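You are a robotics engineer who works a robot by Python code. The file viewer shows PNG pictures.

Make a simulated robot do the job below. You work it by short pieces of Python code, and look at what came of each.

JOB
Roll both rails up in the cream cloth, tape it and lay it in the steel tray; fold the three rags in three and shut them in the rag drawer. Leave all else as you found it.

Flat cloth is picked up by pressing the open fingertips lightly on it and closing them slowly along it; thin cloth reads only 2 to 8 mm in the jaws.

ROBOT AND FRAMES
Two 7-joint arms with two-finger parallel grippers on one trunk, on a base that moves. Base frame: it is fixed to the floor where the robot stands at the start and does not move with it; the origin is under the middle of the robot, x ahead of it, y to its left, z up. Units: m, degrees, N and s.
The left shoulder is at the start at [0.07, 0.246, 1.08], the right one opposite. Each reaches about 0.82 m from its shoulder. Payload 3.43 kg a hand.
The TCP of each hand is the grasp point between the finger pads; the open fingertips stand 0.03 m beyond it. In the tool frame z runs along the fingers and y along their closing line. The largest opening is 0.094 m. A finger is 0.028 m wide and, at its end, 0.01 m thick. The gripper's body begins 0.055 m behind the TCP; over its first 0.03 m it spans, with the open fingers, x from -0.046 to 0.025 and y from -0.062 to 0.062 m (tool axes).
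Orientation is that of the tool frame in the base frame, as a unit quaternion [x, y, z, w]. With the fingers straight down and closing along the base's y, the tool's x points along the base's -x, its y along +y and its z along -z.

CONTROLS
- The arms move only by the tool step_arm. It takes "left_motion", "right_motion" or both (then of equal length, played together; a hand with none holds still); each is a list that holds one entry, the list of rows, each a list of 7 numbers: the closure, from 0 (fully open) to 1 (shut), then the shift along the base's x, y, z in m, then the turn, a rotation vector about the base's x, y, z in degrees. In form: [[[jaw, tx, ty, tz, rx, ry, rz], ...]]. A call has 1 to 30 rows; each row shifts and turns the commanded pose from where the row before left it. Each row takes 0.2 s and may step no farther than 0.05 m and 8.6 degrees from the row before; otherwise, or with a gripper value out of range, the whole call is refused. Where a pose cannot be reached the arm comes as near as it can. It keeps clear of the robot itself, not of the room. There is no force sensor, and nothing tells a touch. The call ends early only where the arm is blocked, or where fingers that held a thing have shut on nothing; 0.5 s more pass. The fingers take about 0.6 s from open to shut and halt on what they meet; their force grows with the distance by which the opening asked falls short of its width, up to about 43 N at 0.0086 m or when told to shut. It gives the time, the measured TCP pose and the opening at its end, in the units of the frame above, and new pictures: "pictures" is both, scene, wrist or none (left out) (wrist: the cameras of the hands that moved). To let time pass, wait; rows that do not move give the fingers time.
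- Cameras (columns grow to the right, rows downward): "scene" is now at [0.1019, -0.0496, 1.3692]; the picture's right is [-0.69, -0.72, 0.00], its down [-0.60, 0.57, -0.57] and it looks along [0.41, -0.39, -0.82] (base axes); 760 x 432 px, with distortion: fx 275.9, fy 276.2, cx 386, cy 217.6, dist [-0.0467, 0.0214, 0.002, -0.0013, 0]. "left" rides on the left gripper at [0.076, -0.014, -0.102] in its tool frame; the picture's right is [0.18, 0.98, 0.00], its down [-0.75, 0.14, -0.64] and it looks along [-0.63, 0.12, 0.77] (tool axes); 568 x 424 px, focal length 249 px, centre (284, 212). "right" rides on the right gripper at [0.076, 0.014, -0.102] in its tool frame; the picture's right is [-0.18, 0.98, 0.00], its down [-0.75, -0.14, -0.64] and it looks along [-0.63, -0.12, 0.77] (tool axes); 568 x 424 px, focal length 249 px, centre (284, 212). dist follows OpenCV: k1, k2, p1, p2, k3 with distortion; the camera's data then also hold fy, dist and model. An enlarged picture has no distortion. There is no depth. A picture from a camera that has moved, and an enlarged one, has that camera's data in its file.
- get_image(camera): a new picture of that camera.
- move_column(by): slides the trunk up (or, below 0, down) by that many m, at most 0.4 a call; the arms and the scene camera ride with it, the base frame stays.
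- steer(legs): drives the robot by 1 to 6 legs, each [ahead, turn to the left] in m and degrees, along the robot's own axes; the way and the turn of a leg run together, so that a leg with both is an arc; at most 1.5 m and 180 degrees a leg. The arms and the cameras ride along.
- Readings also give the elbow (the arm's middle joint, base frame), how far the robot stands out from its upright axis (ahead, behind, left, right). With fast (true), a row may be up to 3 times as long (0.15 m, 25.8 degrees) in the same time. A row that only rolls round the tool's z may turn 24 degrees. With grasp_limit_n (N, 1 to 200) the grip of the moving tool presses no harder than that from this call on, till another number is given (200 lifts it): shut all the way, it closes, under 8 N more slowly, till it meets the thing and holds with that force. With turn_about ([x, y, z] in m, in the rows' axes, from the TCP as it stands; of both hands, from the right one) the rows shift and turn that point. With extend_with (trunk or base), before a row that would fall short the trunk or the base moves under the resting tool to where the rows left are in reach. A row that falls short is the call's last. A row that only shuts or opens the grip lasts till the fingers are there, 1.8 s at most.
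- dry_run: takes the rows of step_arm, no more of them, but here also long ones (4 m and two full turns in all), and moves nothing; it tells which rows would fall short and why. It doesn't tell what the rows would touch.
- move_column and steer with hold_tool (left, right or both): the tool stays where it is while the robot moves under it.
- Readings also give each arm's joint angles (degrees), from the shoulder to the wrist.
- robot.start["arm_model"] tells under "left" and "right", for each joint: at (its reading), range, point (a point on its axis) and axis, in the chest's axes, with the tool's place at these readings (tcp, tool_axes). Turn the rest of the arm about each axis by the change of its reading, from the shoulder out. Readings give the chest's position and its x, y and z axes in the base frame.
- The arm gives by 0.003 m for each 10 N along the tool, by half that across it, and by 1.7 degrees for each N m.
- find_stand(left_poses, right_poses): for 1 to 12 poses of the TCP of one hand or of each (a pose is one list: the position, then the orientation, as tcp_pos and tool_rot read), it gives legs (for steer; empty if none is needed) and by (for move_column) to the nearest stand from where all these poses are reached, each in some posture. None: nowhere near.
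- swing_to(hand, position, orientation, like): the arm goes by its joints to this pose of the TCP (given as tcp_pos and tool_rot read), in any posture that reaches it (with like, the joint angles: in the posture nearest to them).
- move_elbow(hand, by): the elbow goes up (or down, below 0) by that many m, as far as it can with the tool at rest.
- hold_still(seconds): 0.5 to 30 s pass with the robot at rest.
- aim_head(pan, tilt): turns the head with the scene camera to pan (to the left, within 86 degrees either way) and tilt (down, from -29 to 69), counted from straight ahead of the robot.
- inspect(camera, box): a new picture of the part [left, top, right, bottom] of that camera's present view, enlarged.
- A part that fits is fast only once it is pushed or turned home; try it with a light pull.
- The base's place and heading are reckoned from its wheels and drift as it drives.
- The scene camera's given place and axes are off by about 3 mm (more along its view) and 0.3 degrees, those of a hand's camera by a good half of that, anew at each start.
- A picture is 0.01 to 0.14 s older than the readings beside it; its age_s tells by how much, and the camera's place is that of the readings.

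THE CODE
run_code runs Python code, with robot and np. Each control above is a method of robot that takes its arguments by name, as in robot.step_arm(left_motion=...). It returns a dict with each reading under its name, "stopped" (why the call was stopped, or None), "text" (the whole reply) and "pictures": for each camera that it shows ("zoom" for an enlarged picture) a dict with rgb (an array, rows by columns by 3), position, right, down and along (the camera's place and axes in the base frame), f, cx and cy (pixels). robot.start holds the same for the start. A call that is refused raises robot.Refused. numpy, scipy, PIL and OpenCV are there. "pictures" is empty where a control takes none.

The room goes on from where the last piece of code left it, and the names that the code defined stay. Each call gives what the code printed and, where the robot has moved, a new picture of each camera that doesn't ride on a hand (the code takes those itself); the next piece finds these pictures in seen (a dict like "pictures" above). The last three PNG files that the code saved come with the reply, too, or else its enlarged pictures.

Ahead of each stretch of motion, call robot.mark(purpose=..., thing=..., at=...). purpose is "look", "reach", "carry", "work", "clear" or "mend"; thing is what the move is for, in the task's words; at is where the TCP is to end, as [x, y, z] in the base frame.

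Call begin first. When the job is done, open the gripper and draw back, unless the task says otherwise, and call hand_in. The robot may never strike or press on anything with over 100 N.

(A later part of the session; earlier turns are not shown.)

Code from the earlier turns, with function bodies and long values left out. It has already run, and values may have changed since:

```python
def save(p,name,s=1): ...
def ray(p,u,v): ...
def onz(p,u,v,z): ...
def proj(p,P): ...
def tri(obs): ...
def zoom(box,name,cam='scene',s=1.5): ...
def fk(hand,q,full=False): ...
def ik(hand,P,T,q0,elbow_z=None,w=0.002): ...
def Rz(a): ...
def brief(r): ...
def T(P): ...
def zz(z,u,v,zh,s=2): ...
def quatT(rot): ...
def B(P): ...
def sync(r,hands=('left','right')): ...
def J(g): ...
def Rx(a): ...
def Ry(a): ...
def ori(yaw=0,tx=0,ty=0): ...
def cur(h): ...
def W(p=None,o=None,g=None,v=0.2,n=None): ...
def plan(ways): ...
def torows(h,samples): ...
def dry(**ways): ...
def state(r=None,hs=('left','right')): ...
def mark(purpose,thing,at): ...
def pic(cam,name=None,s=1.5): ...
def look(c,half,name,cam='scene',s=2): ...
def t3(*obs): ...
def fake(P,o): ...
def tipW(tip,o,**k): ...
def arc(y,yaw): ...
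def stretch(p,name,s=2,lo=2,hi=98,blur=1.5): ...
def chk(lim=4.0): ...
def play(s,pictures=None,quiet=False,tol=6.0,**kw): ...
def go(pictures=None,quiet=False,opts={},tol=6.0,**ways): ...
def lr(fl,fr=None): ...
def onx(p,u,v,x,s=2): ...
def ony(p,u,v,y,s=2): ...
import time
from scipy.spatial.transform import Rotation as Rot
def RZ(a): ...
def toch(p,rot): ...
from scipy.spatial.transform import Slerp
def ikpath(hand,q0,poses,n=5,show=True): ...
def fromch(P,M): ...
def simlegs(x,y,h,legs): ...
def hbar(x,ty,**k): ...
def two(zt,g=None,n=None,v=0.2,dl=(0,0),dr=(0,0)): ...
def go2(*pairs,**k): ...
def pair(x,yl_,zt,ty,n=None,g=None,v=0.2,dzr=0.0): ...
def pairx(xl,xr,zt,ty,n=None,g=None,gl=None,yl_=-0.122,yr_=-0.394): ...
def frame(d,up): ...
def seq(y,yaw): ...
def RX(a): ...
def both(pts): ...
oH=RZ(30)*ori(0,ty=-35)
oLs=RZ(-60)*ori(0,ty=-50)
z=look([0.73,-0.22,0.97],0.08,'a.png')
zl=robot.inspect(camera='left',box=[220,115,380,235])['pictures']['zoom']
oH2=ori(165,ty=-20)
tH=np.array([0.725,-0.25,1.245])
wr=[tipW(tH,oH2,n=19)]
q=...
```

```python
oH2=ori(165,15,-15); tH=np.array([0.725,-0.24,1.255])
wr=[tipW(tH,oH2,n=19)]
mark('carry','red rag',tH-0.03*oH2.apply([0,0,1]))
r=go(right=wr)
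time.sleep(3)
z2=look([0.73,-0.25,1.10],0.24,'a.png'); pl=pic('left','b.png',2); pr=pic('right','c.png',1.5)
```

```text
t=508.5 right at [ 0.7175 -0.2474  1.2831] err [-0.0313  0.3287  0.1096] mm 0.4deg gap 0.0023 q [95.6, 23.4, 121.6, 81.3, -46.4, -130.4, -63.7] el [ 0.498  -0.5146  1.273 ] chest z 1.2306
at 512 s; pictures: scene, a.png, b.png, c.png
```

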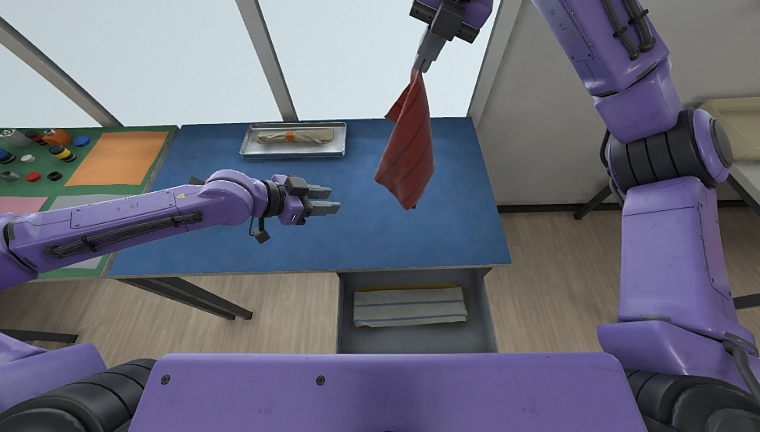

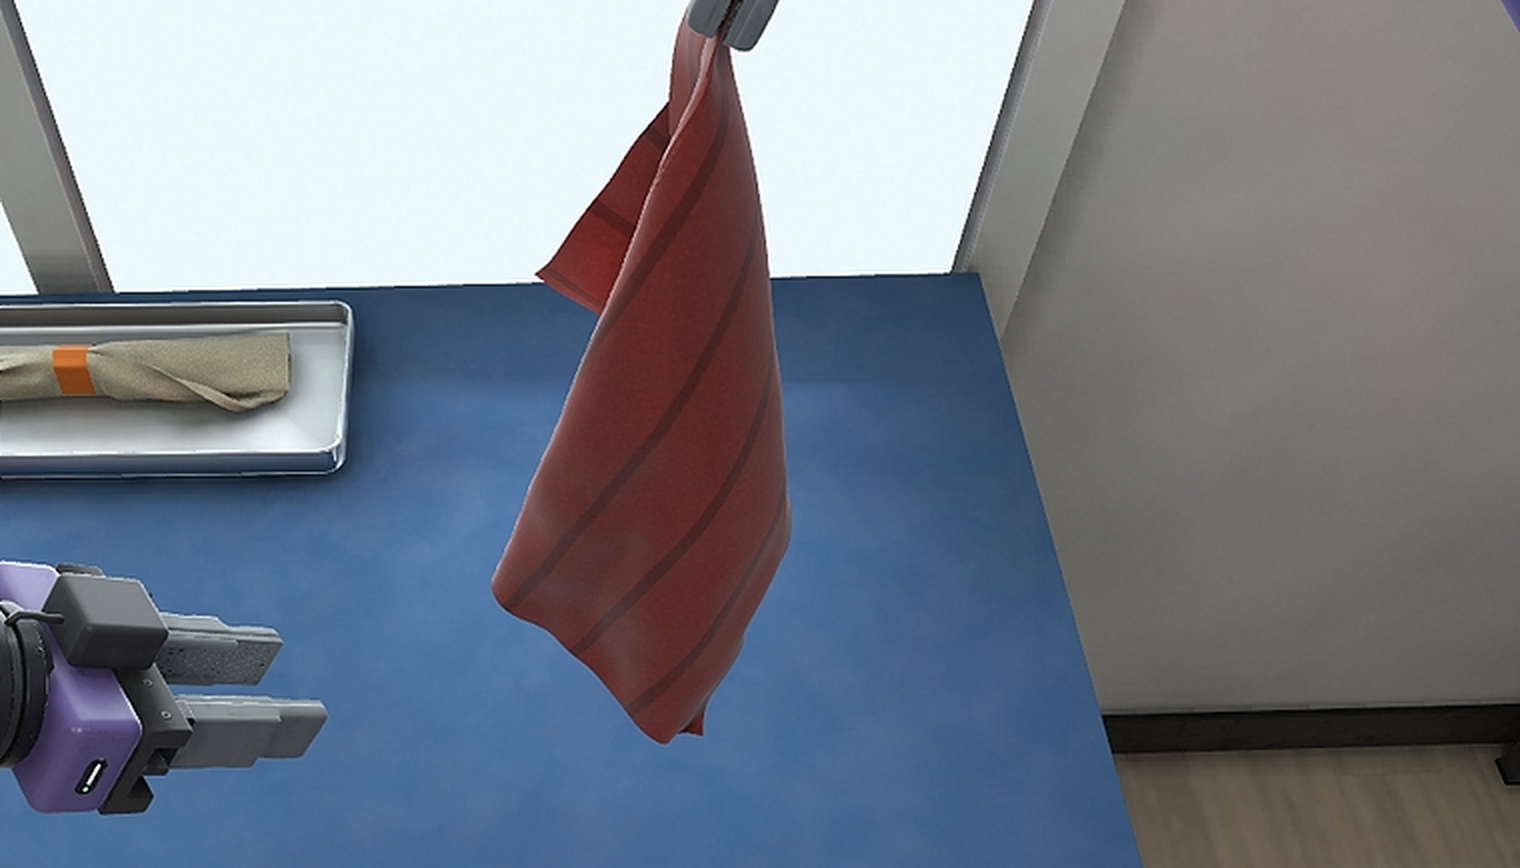

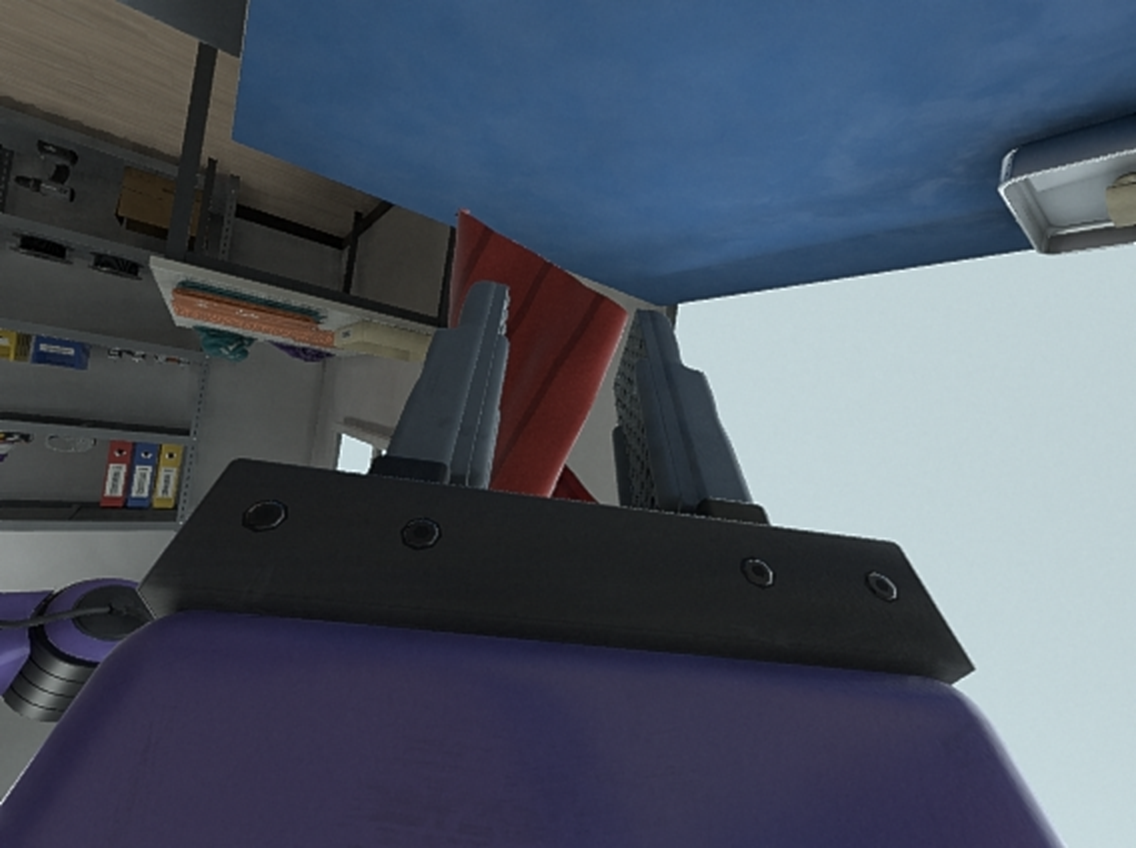

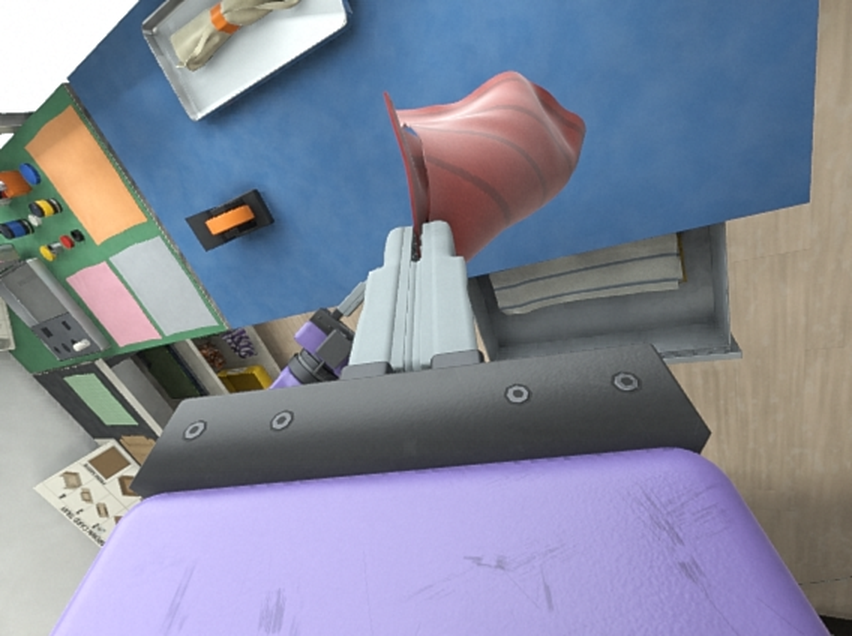

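```python
for x in (0.76,0.78,0.80,0.82,0.84,0.86):
    P=onx(z2,537,274,x); print(np.round(P,3),round(float(np.linalg.norm(P-tH)),3),np.round(proj(pr,B(P))*1.5))
zr=robot.inspect(camera='right',box=[230,30,410,165])['pictures']['zoom']; save(zr,'b.png',2)
z=look([0.8,-0.22,1.07],0.1,'a.png')
```

```text
[ 0.76  -0.179  1.116] 0.156 [[402. 163.]]
[ 0.78  -0.179  1.1  ] 0.176 [[400. 132.]]
[ 0.8   -0.18   1.083] 0.197 [[399. 102.]]
[ 0.82  -0.18   1.066] 0.22 [[398.  73.]]
[ 0.84 -0.18  1.05] 0.243 [[397.  46.]]
[ 0.86  -0.181  1.033] 0.267 [[396.  19.]]
at 512 s; pictures: b.png, a.png
```

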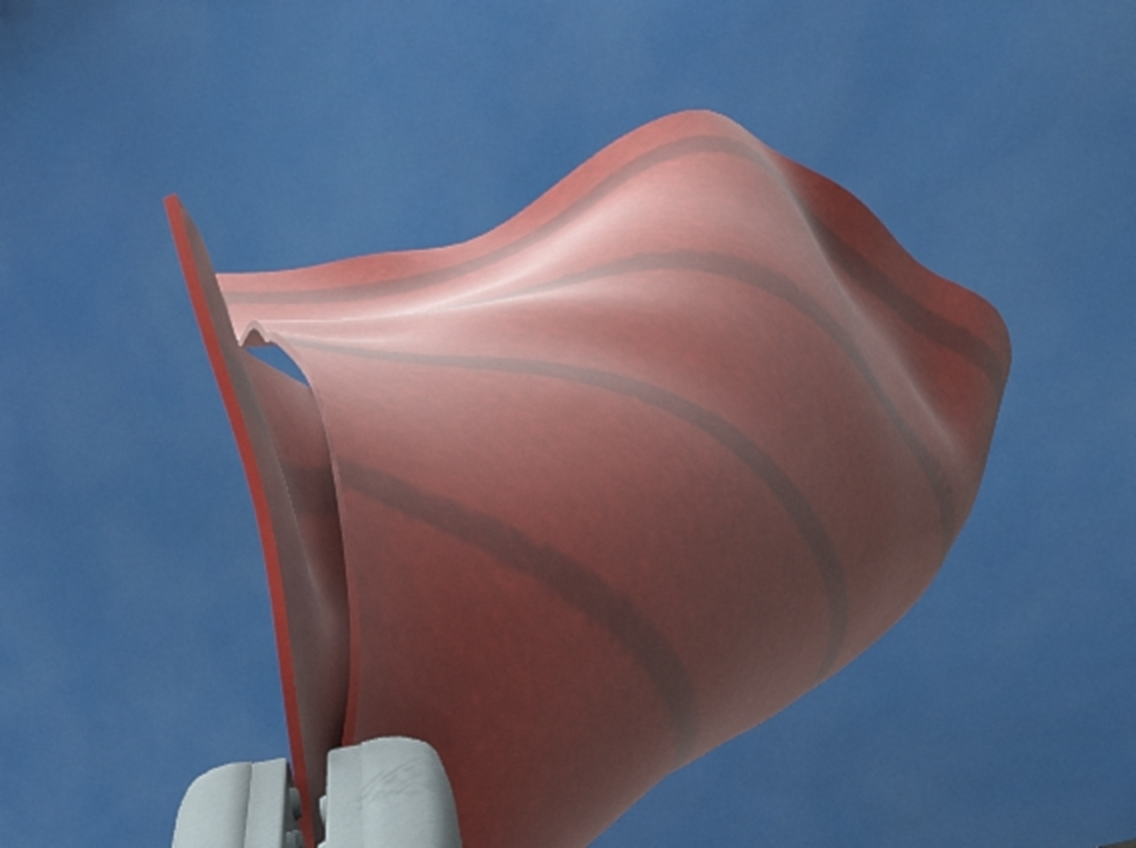

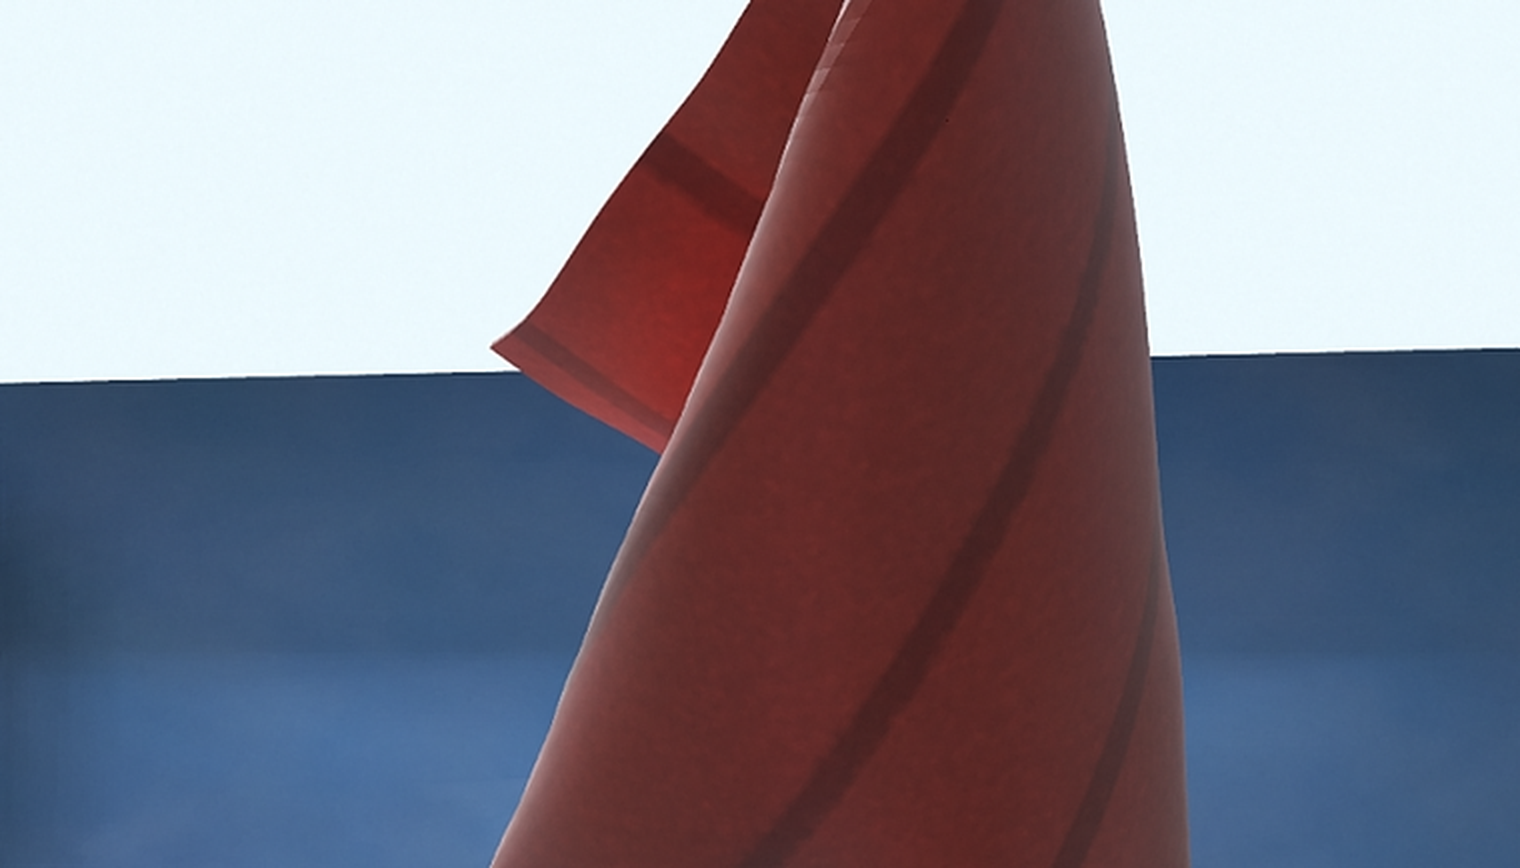

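```python
def epi(p,u,v,p2,xs):
    for x in xs:
        P=onx(p,u,v,x); print('  ',np.round(P,3),np.round(proj(p2,B(P))[0]*2))
print('corner');epi(z,490,348,zr,[0.785,0.79,0.795,0.80])
print('hem');epi(z,662,453,zr,[0.785,0.79,0.795,0.80,0.805,0.81])
print('side at stripe2');epi(z,653,145,zr,[0.77,0.78,0.785,0.79])
```

```text
corner
   [ 0.785 -0.18   1.095] [238. 330.]
   [ 0.79  -0.18   1.091] [237. 299.]
   [ 0.795 -0.18   1.087] [236. 268.]
   [ 0.8   -0.181  1.083] [235. 237.]
hem
   [ 0.785 -0.208  1.074] [411. 259.]
   [ 0.79  -0.208  1.069] [411. 228.]
   [ 0.795 -0.209  1.065] [410. 197.]
   [ 0.8   -0.209  1.06 ] [410. 166.]
   [ 0.805 -0.21   1.056] [410. 136.]
   [ 0.81  -0.21   1.052] [410. 105.]
side at stripe2
   [ 0.77  -0.204  1.143] [284. 401.]
   [ 0.78  -0.204  1.135] [282. 326.]
   [ 0.785 -0.205  1.132] [281. 289.]
   [ 0.79  -0.205  1.128] [280. 252.]
at 512 s; pictures: none, as the robot has not moved
```

```python
K2=np.array([0.794,-0.179,1.088]); d=np.array([-0.06,-0.88,-0.47]);d/=np.linalg.norm(d)
up=np.array([-0.26,-0.44,0.85]);up-=up@d*d;up/=np.linalg.norm(up)
oK=frame(d,up); tK=K2+0.022*d+0.012*up+np.array([-0.003,0,0]); print(tK)
ql=[109.4, 72.9, 52.5, 130.9, -89.7, -25.6, 4.0]
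q=ikpath('left',ql,[(np.array([0.63,-0.06,1.0]),oLs),(tK-0.09*d,oK),(tK,oK)],n=3)
wl=[tipW(tK-0.09*d,oK,g=0.036),tipW(tK-0.045*d,oK,v=0.1)]
dry(left=wl+[tipW(tK,oK)])
```

```text
[ 0.7865 -0.2037  1.088 ]
[ 0.684 -0.081  1.043] [ 95.  66.  74. 115. -49. -36. -37.] 0.0 [0.22 0.5  0.01]
[ 0.738 -0.103  1.087] [ 89.  53.  87.  94. -27. -55. -56.] 0.0 [ 0.27  0.46 -0.01]
[ 0.792 -0.124  1.13 ] [ 88.  35.  94.  64. -12. -80. -65.] 0.0 [ 0.32  0.39 -0.01]
[ 0.79  -0.151  1.116] [ 87.  33.  94.  64. -14. -76. -67.] 0.0 [ 0.33  0.38 -0.01]
[ 0.788 -0.177  1.102] [ 86.  30.  93.  64. -15. -73. -68.] 0.0 [ 0.34  0.36 -0.02]
[ 0.787 -0.204  1.088] [ 85.  26.  93.  63. -17. -70. -69.] 0.0 [ 0.34  0.35 -0.02]
dry 11 rows: every row is in reach
at 512 s; pictures: scene
```

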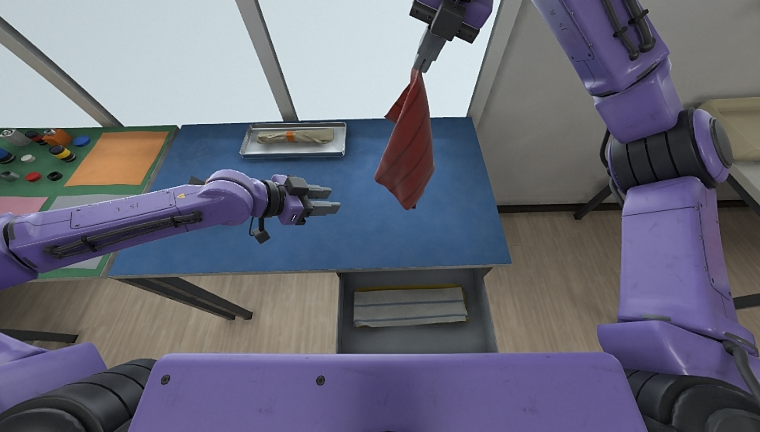

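```python
mark('reach','red rag',tK-0.03*d)
r=go(left=wl)
z=look([0.79,-0.19,1.08],0.09,'a.png')
zl=robot.inspect(camera='left',box=[190,70,390,220])['pictures']['zoom']; save(zl,'b.png',2)
```

```text
t=514.1 left at [ 0.7917 -0.1385  1.1237] err [ 0.6757 -0.9086  0.4733] mm 0.3deg gap 0.0355 q [89.6, 31.1, 87.2, 63.8, -9.3, -73.0, -70.2] el [0.5102 0.1934 1.23  ] chest z 1.2326
at 515 s; pictures: scene, a.png, b.png
```

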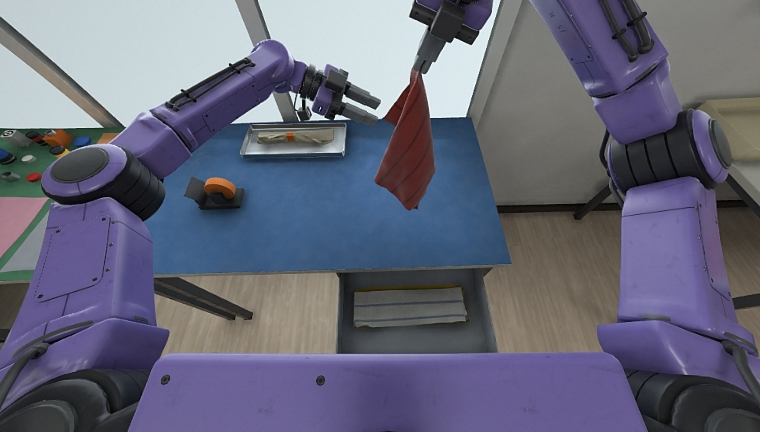

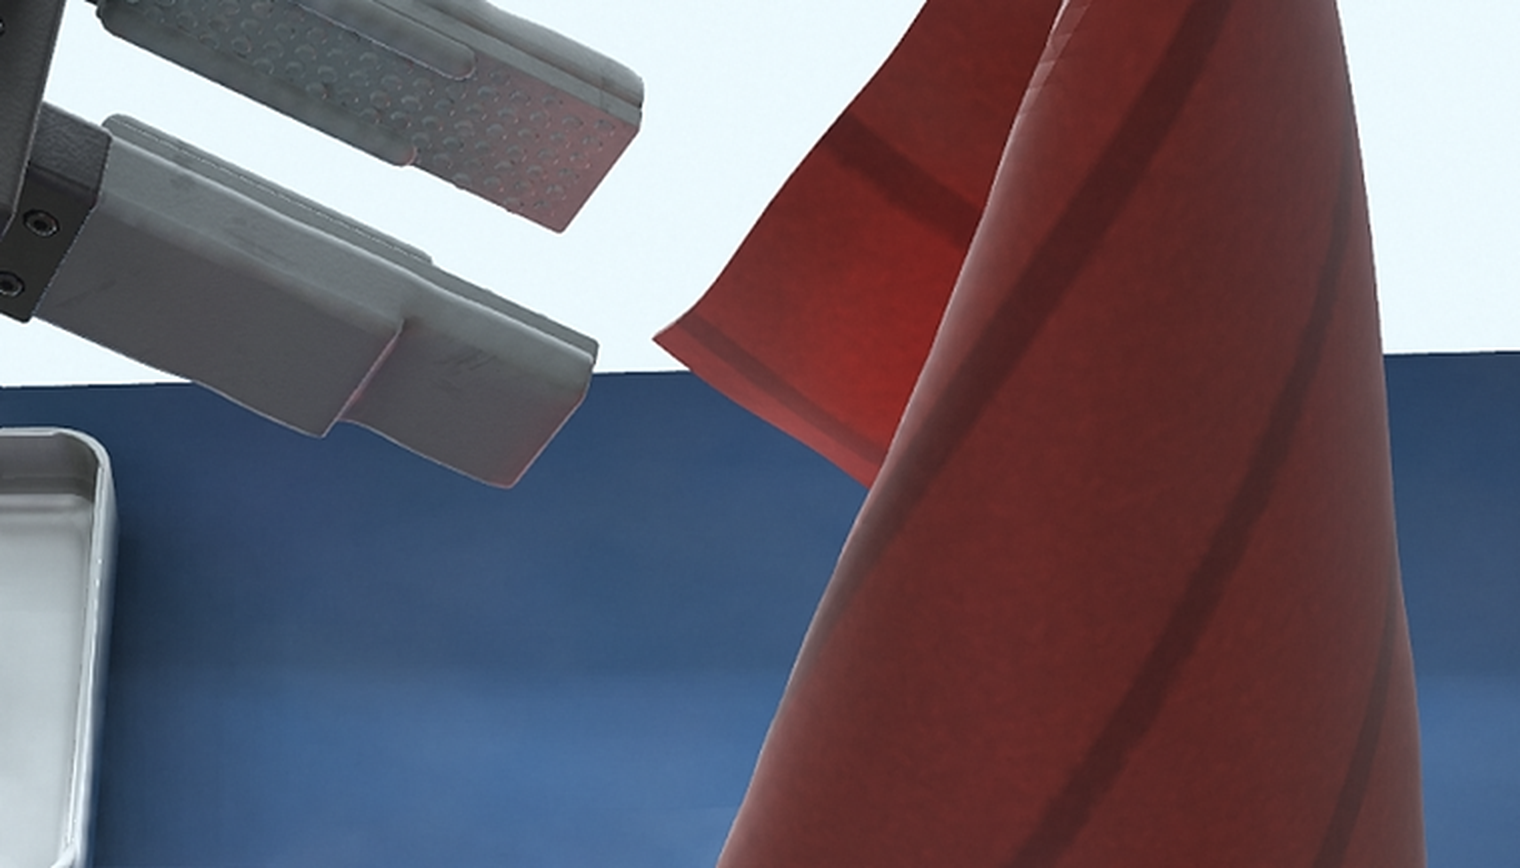

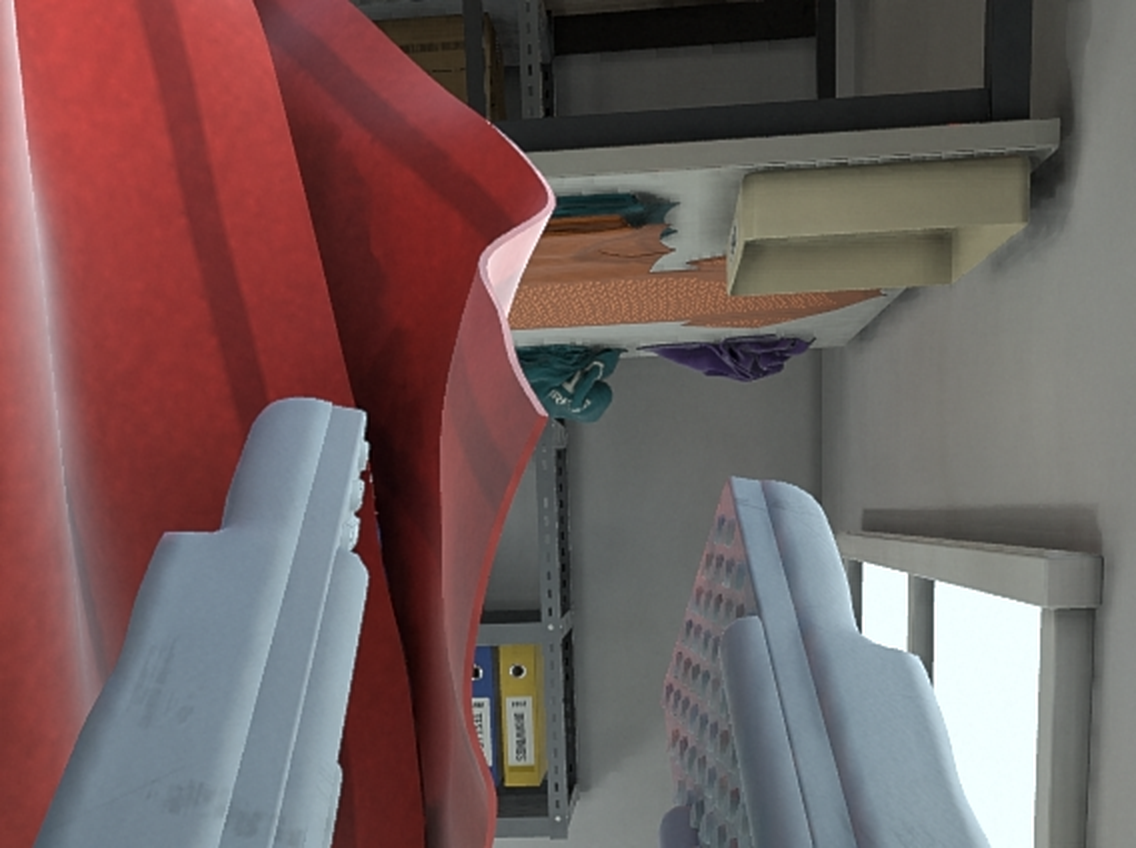

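```python
K,e=t3((z,652,339),(zl,545,414)); tipc=tK-0.045*d
loc=oK.inv().apply(K-tipc); print(K,e,loc)
tK2=tipc+oK.apply([loc[0]-0.010,loc[1]-0.003*np.sign(oK.inv().apply([1,0,0])[1]),loc[2]+0.022]); print(tK2,oK.inv().apply(tK2-tK))
assert np.linalg.norm(tK2-tK)<0.012
mark('reach','red rag',tK2-0.03*d)
r=go(left=[tipW(tK2,oK,g=0.026,n=3),tipW(tK2,oK,g=0.0,n=4)],opts=dict(grasp_limit_n=35))
z=look([0.79,-0.19,1.08],0.09,'a.png')
zl=robot.inspect(camera='left',box=[190,70,390,220])['pictures']['zoom']; save(zl,'b.png',2)
```

```text
[ 0.7895 -0.1761  1.0935] [0.0002, 0.0002] [ 0.0082 -0.0008  0.0179]
[ 0.7827 -0.1993  1.0911] [-0.0018 -0.0038 -0.0051]
t=517.0 left at [ 0.785  -0.1728  1.1056] err [0.5069 0.1168 0.3673] mm 0.2deg gap 0.0019 q [87.7, 27.7, 87.6, 64.2, -12.5, -68.3, -70.7] el [0.5169 0.1777 1.219 ] chest z 1.2313
at 517 s; pictures: scene, a.png, b.png
```

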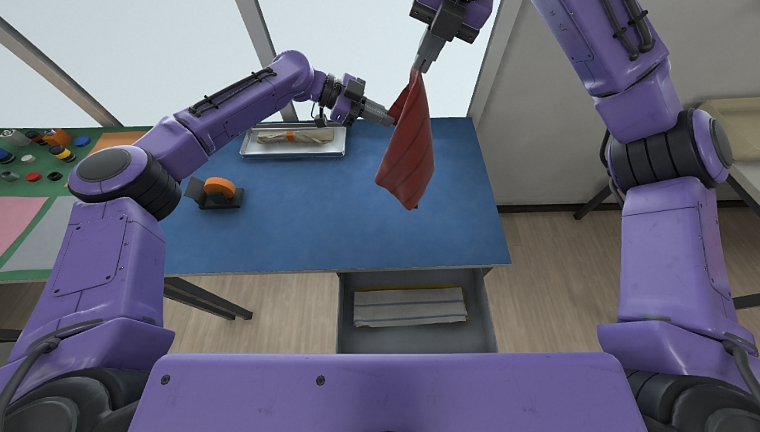

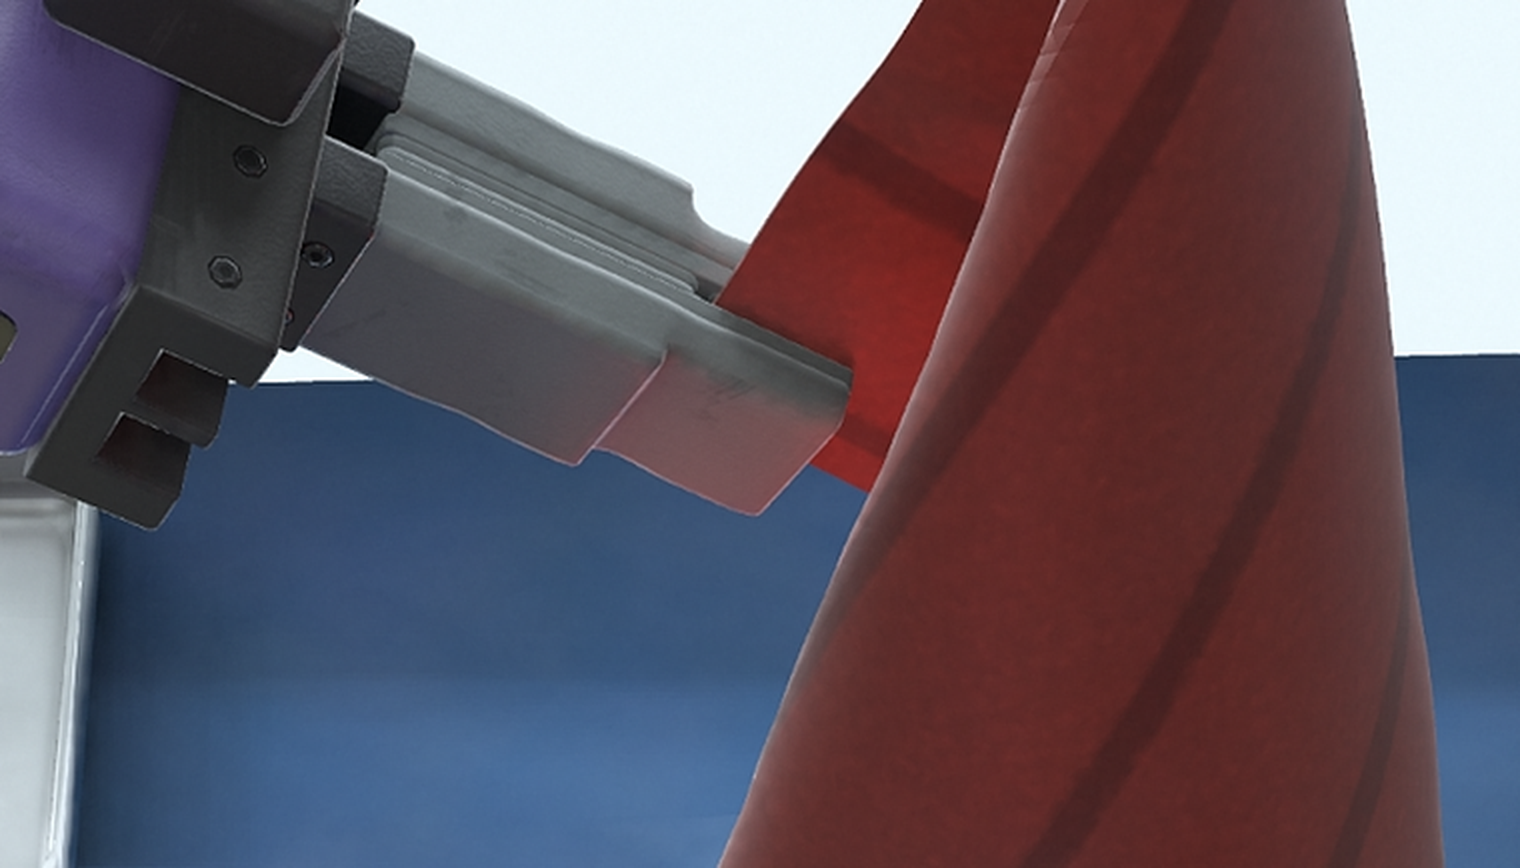

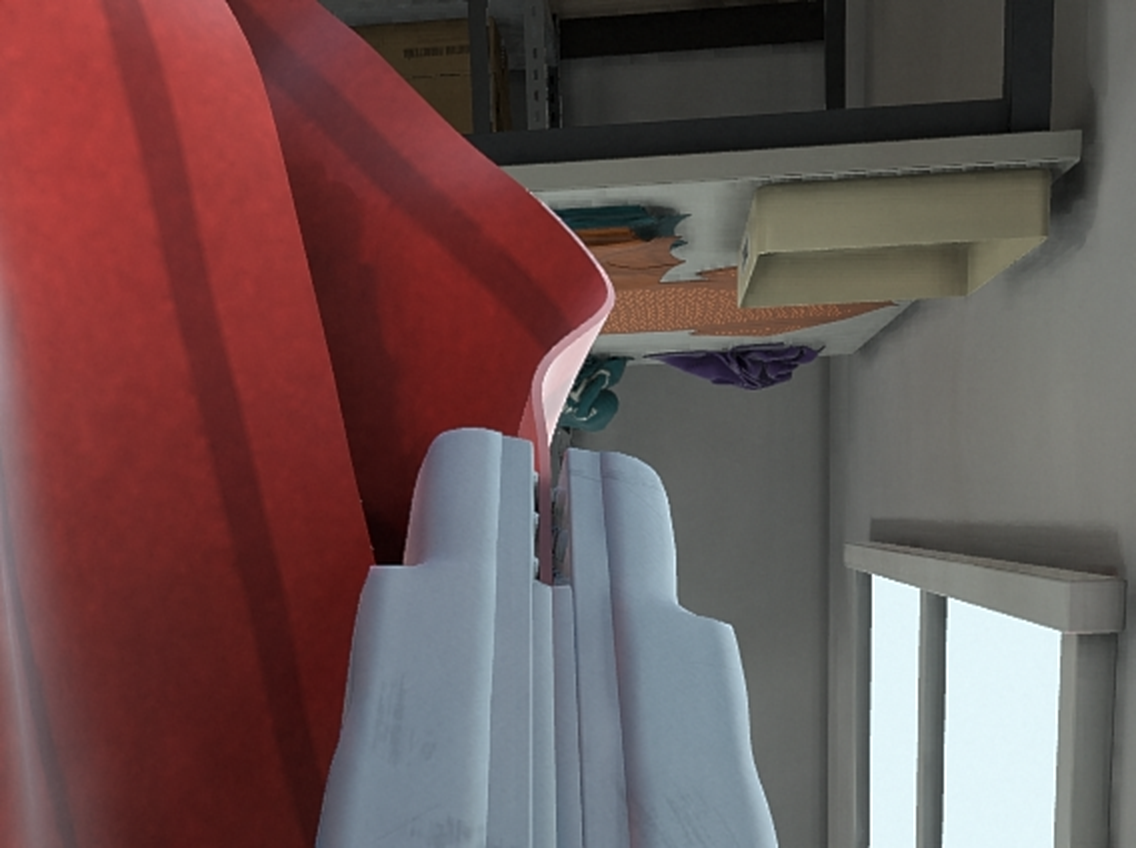

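```python
oLh=ori(-90,ty=-15); tL=np.array([0.72,-0.14,1.23])
def sl(a,b,s): return Slerp([0,1],Rot.concatenate([a,b]))(s)
oRs=RZ(60)*ori(0,ty=-50)
L=[(tK2,oK),(np.array([0.755,-0.135,1.155]),sl(oK,oLh,0.5)),(tL,oLh)]
Rr=[(tH,oH2),(np.array([0.725,-0.29,1.185]),sl(oH2,oRs,0.5)),(np.array([0.70,-0.255,1.10]),oRs),(np.array([0.655,-0.33,1.10]),oRs),(np.array([0.63,-0.35,1.02]),oRs)]
ikpath('left',[87.7, 27.7, 87.6, 64.2, -12.5, -68.3, -70.7],L,n=2)
ikpath('right',[95.6, 23.4, 121.6, 81.3, -46.4, -130.4, -63.7],Rr,n=2)
wl=[tipW(*L[1],n=8),tipW(*L[2],n=8)]; wr=[tipW(*Rr[1],n=8),tipW(*Rr[2],n=8)]
dry(left=wl,right=wr)
```

```text
[ 0.769 -0.167  1.123] [102.  34.  78.  78. -25. -65. -53.] 0.0 [0.32 0.38 0.05]
[ 0.755 -0.135  1.155] [117.  34.  70.  84. -32. -70. -35.] 0.0 [0.3  0.39 0.11]
[ 0.738 -0.138  1.192] [129.  26.  65.  84. -32. -81. -19.] 0.0 [0.29 0.35 0.16]
[ 0.72 -0.14  1.23] [138.  14.  60.  80. -26. -94.  -7.] 0.0 [0.27 0.29 0.2 ]
[ 0.725 -0.265  1.22 ] [  89.   32.  123.   87.  -48. -119.  -48.] 0.0 [ 0.33 -0.38  0.01]
[ 0.725 -0.29   1.185] [  81.   42.  124.   93.  -50. -104.  -34.] 0.0 [ 0.3  -0.42 -0.02]
[ 0.712 -0.272  1.142] [ 71.  49. 125. 104. -60. -85. -15.] 0.0 [ 0.27 -0.45 -0.05]
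[ 0.7   -0.255  1.1  ] [ 62.  54. 124. 115. -76. -66.   9.] 0.0 [ 0.24 -0.47 -0.07]
[ 0.678 -0.292  1.1  ] [ 59.  63. 126. 120. -71. -64.   4.] 0.0 [ 0.21 -0.49 -0.06]
[ 0.655 -0.33   1.1  ] [ 56.  73. 129. 124. -64. -60.  -3.] 0.0 [ 0.17 -0.52 -0.04]
[ 0.643 -0.34   1.06 ] [ 50.  78. 127. 126. -66. -53. -10.] 0.0 [ 0.15 -0.52 -0.04]
[ 0.63 -0.35  1.02] [ 45.  81. 124. 127. -68. -45. -17.] 0.0 [ 0.13 -0.53 -0.04]
dry 16 rows: every row is in reach
at 517 s; pictures: scene
```

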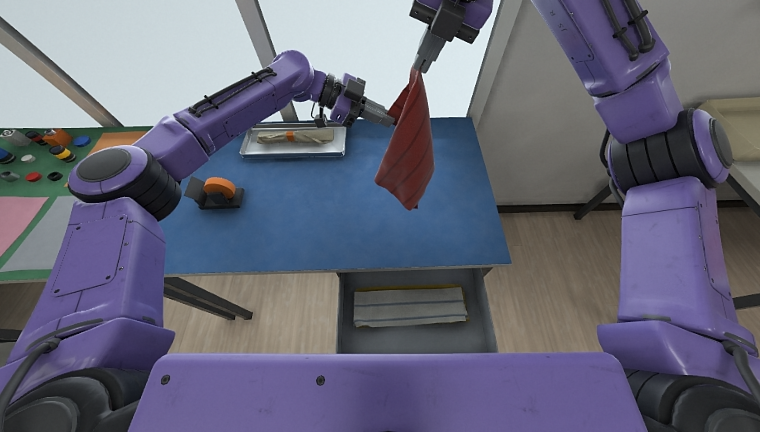

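```python
tL=np.array([0.72,-0.14,1.265])
wl=[tipW([0.755,-0.135,1.175],sl(oK,oLh,0.5),n=8),tipW(tL,oLh,n=8)]; wr=[tipW([0.725,-0.29,1.205],sl(oH2,oRs,0.5),n=8),tipW([0.70,-0.255,1.14],oRs,n=8)]
mark('carry','red rag',tL+np.array([-0.008,0,0.029]))
r=go(left=wl,right=wr)
z=look([0.72,-0.2,1.1],0.24,'c.png')
mark('clear','red rag',[0.63,-0.36,1.06])
r=go(right=[tipW([0.697,-0.26,1.143],oRs,g=0.025,n=2),tipW([0.665,-0.315,1.14],oRs,g=0.036,n=3),tipW([0.64,-0.345,1.04],oRs,n=5)])
time.sleep(3)
z=look([0.72,-0.17,1.08],0.24,'a.png'); pr=pic('right','b.png',2)
```

```text
t=520.8 left at [ 0.712  -0.1419  1.2907] err [-0.1962 -1.8963 -3.2778] mm 0.8deg gap 0.0019 q [139.7, 12.0, 60.6, 74.2, -20.7, -100.2, -6.9] el [0.4421 0.1057 1.442 ] chest z 1.2309
t=520.8 right at [ 0.688  -0.2722  1.1623] err [-0.5498  2.6563  3.0164] mm 1.6deg gap 0.0021 q [68.9, 54.5, 122.4, 114.4, -70.7, -67.1, 11.1] el [ 0.4029 -0.6415  1.178 ] chest z 1.2309
t=523.4 right at [ 0.628  -0.3647  1.059 ] err [-0.557   0.2261 -0.2836] mm 0.4deg gap 0.0357 q [58.1, 80.1, 114.5, 125.8, -65.5, -46.7, -15.0] el [ 0.2911 -0.6973  1.2   ] chest z 1.2297
at 527 s; pictures: scene, c.png, a.png, b.png
```

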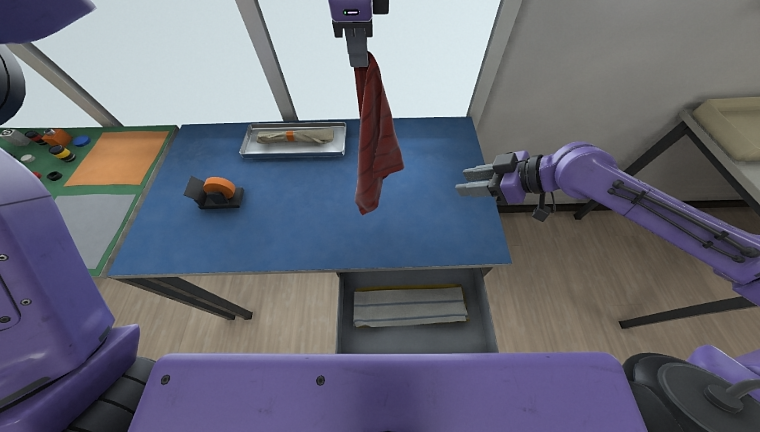

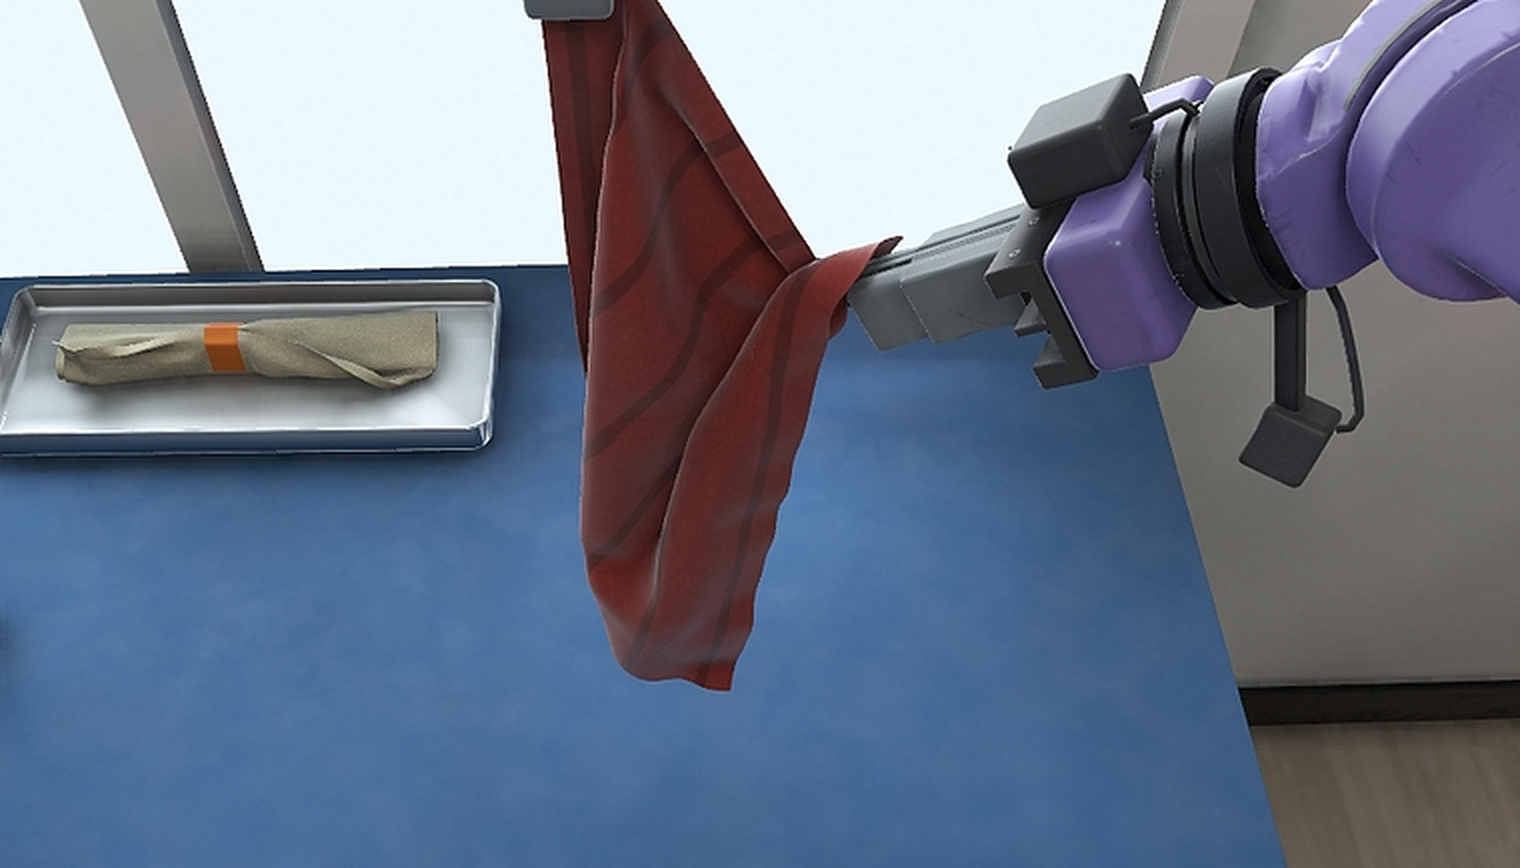

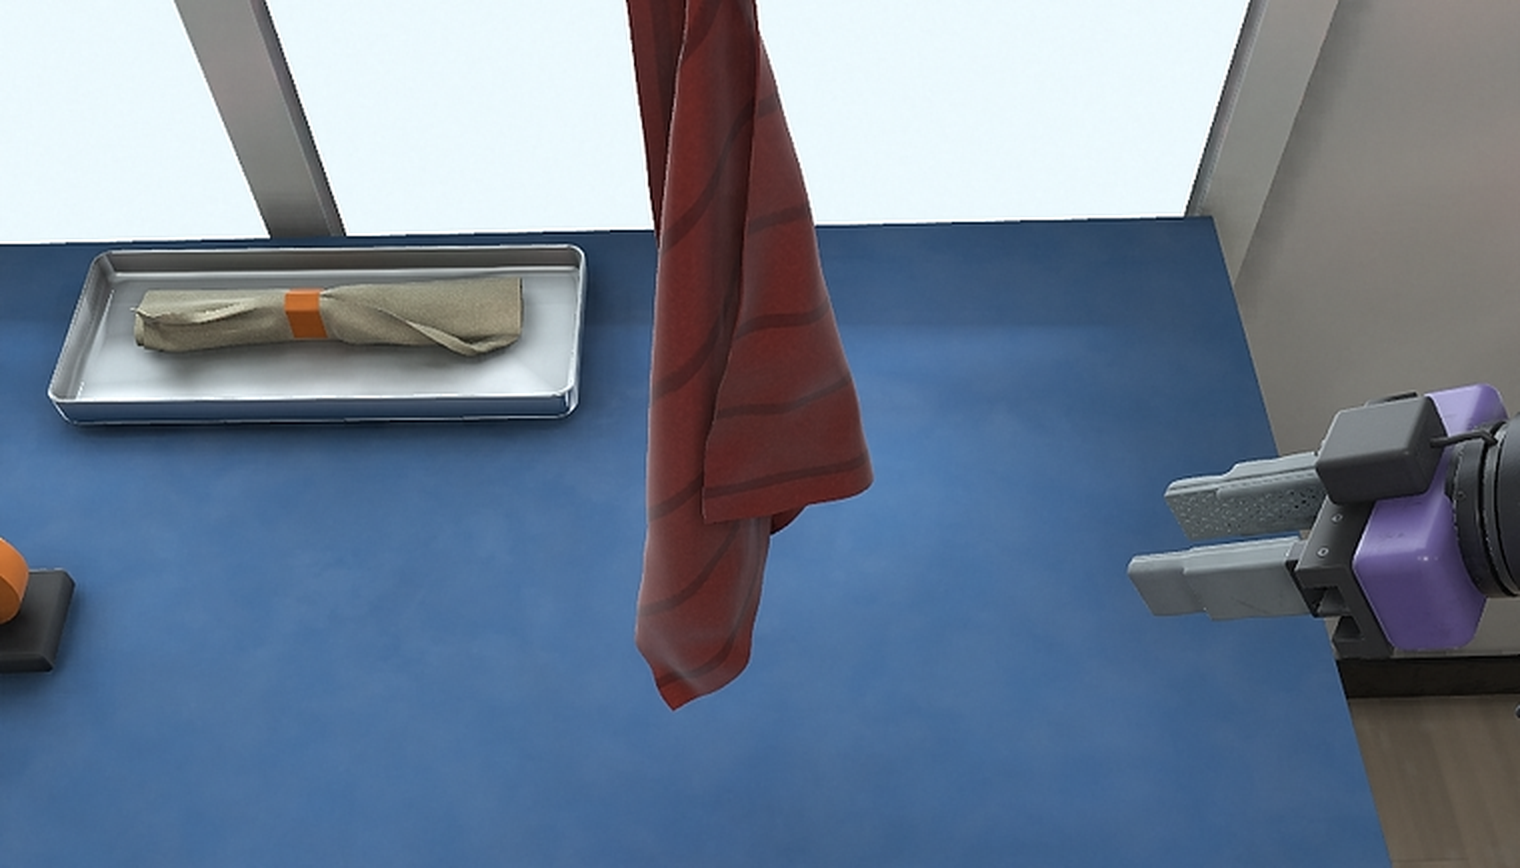

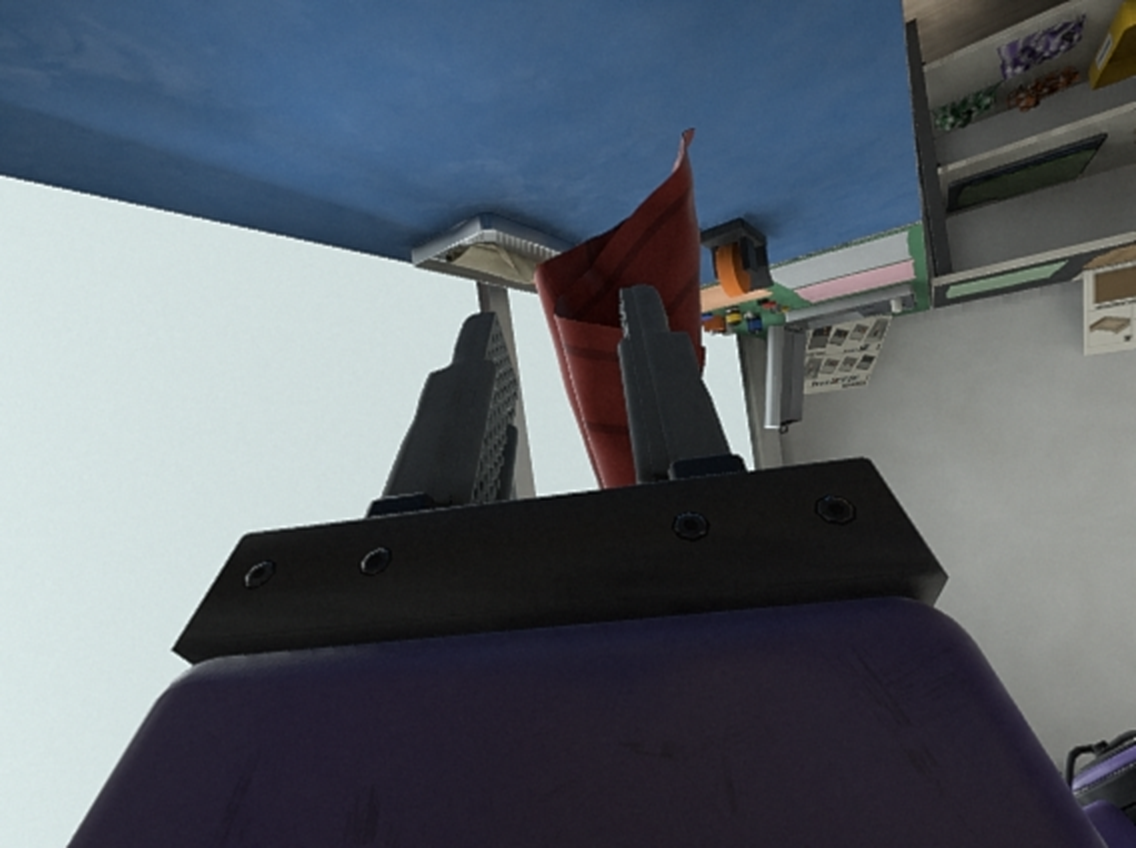

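```python
z=look([0.71,-0.16,1.0],0.10,'a.png')
zr=robot.inspect(camera='right',box=[240,100,400,220])['pictures']['zoom']; save(zr,'b.png',2)
pl=pic('left','c.png',2)
```

```text
at 527 s; pictures: a.png, b.png, c.png
```

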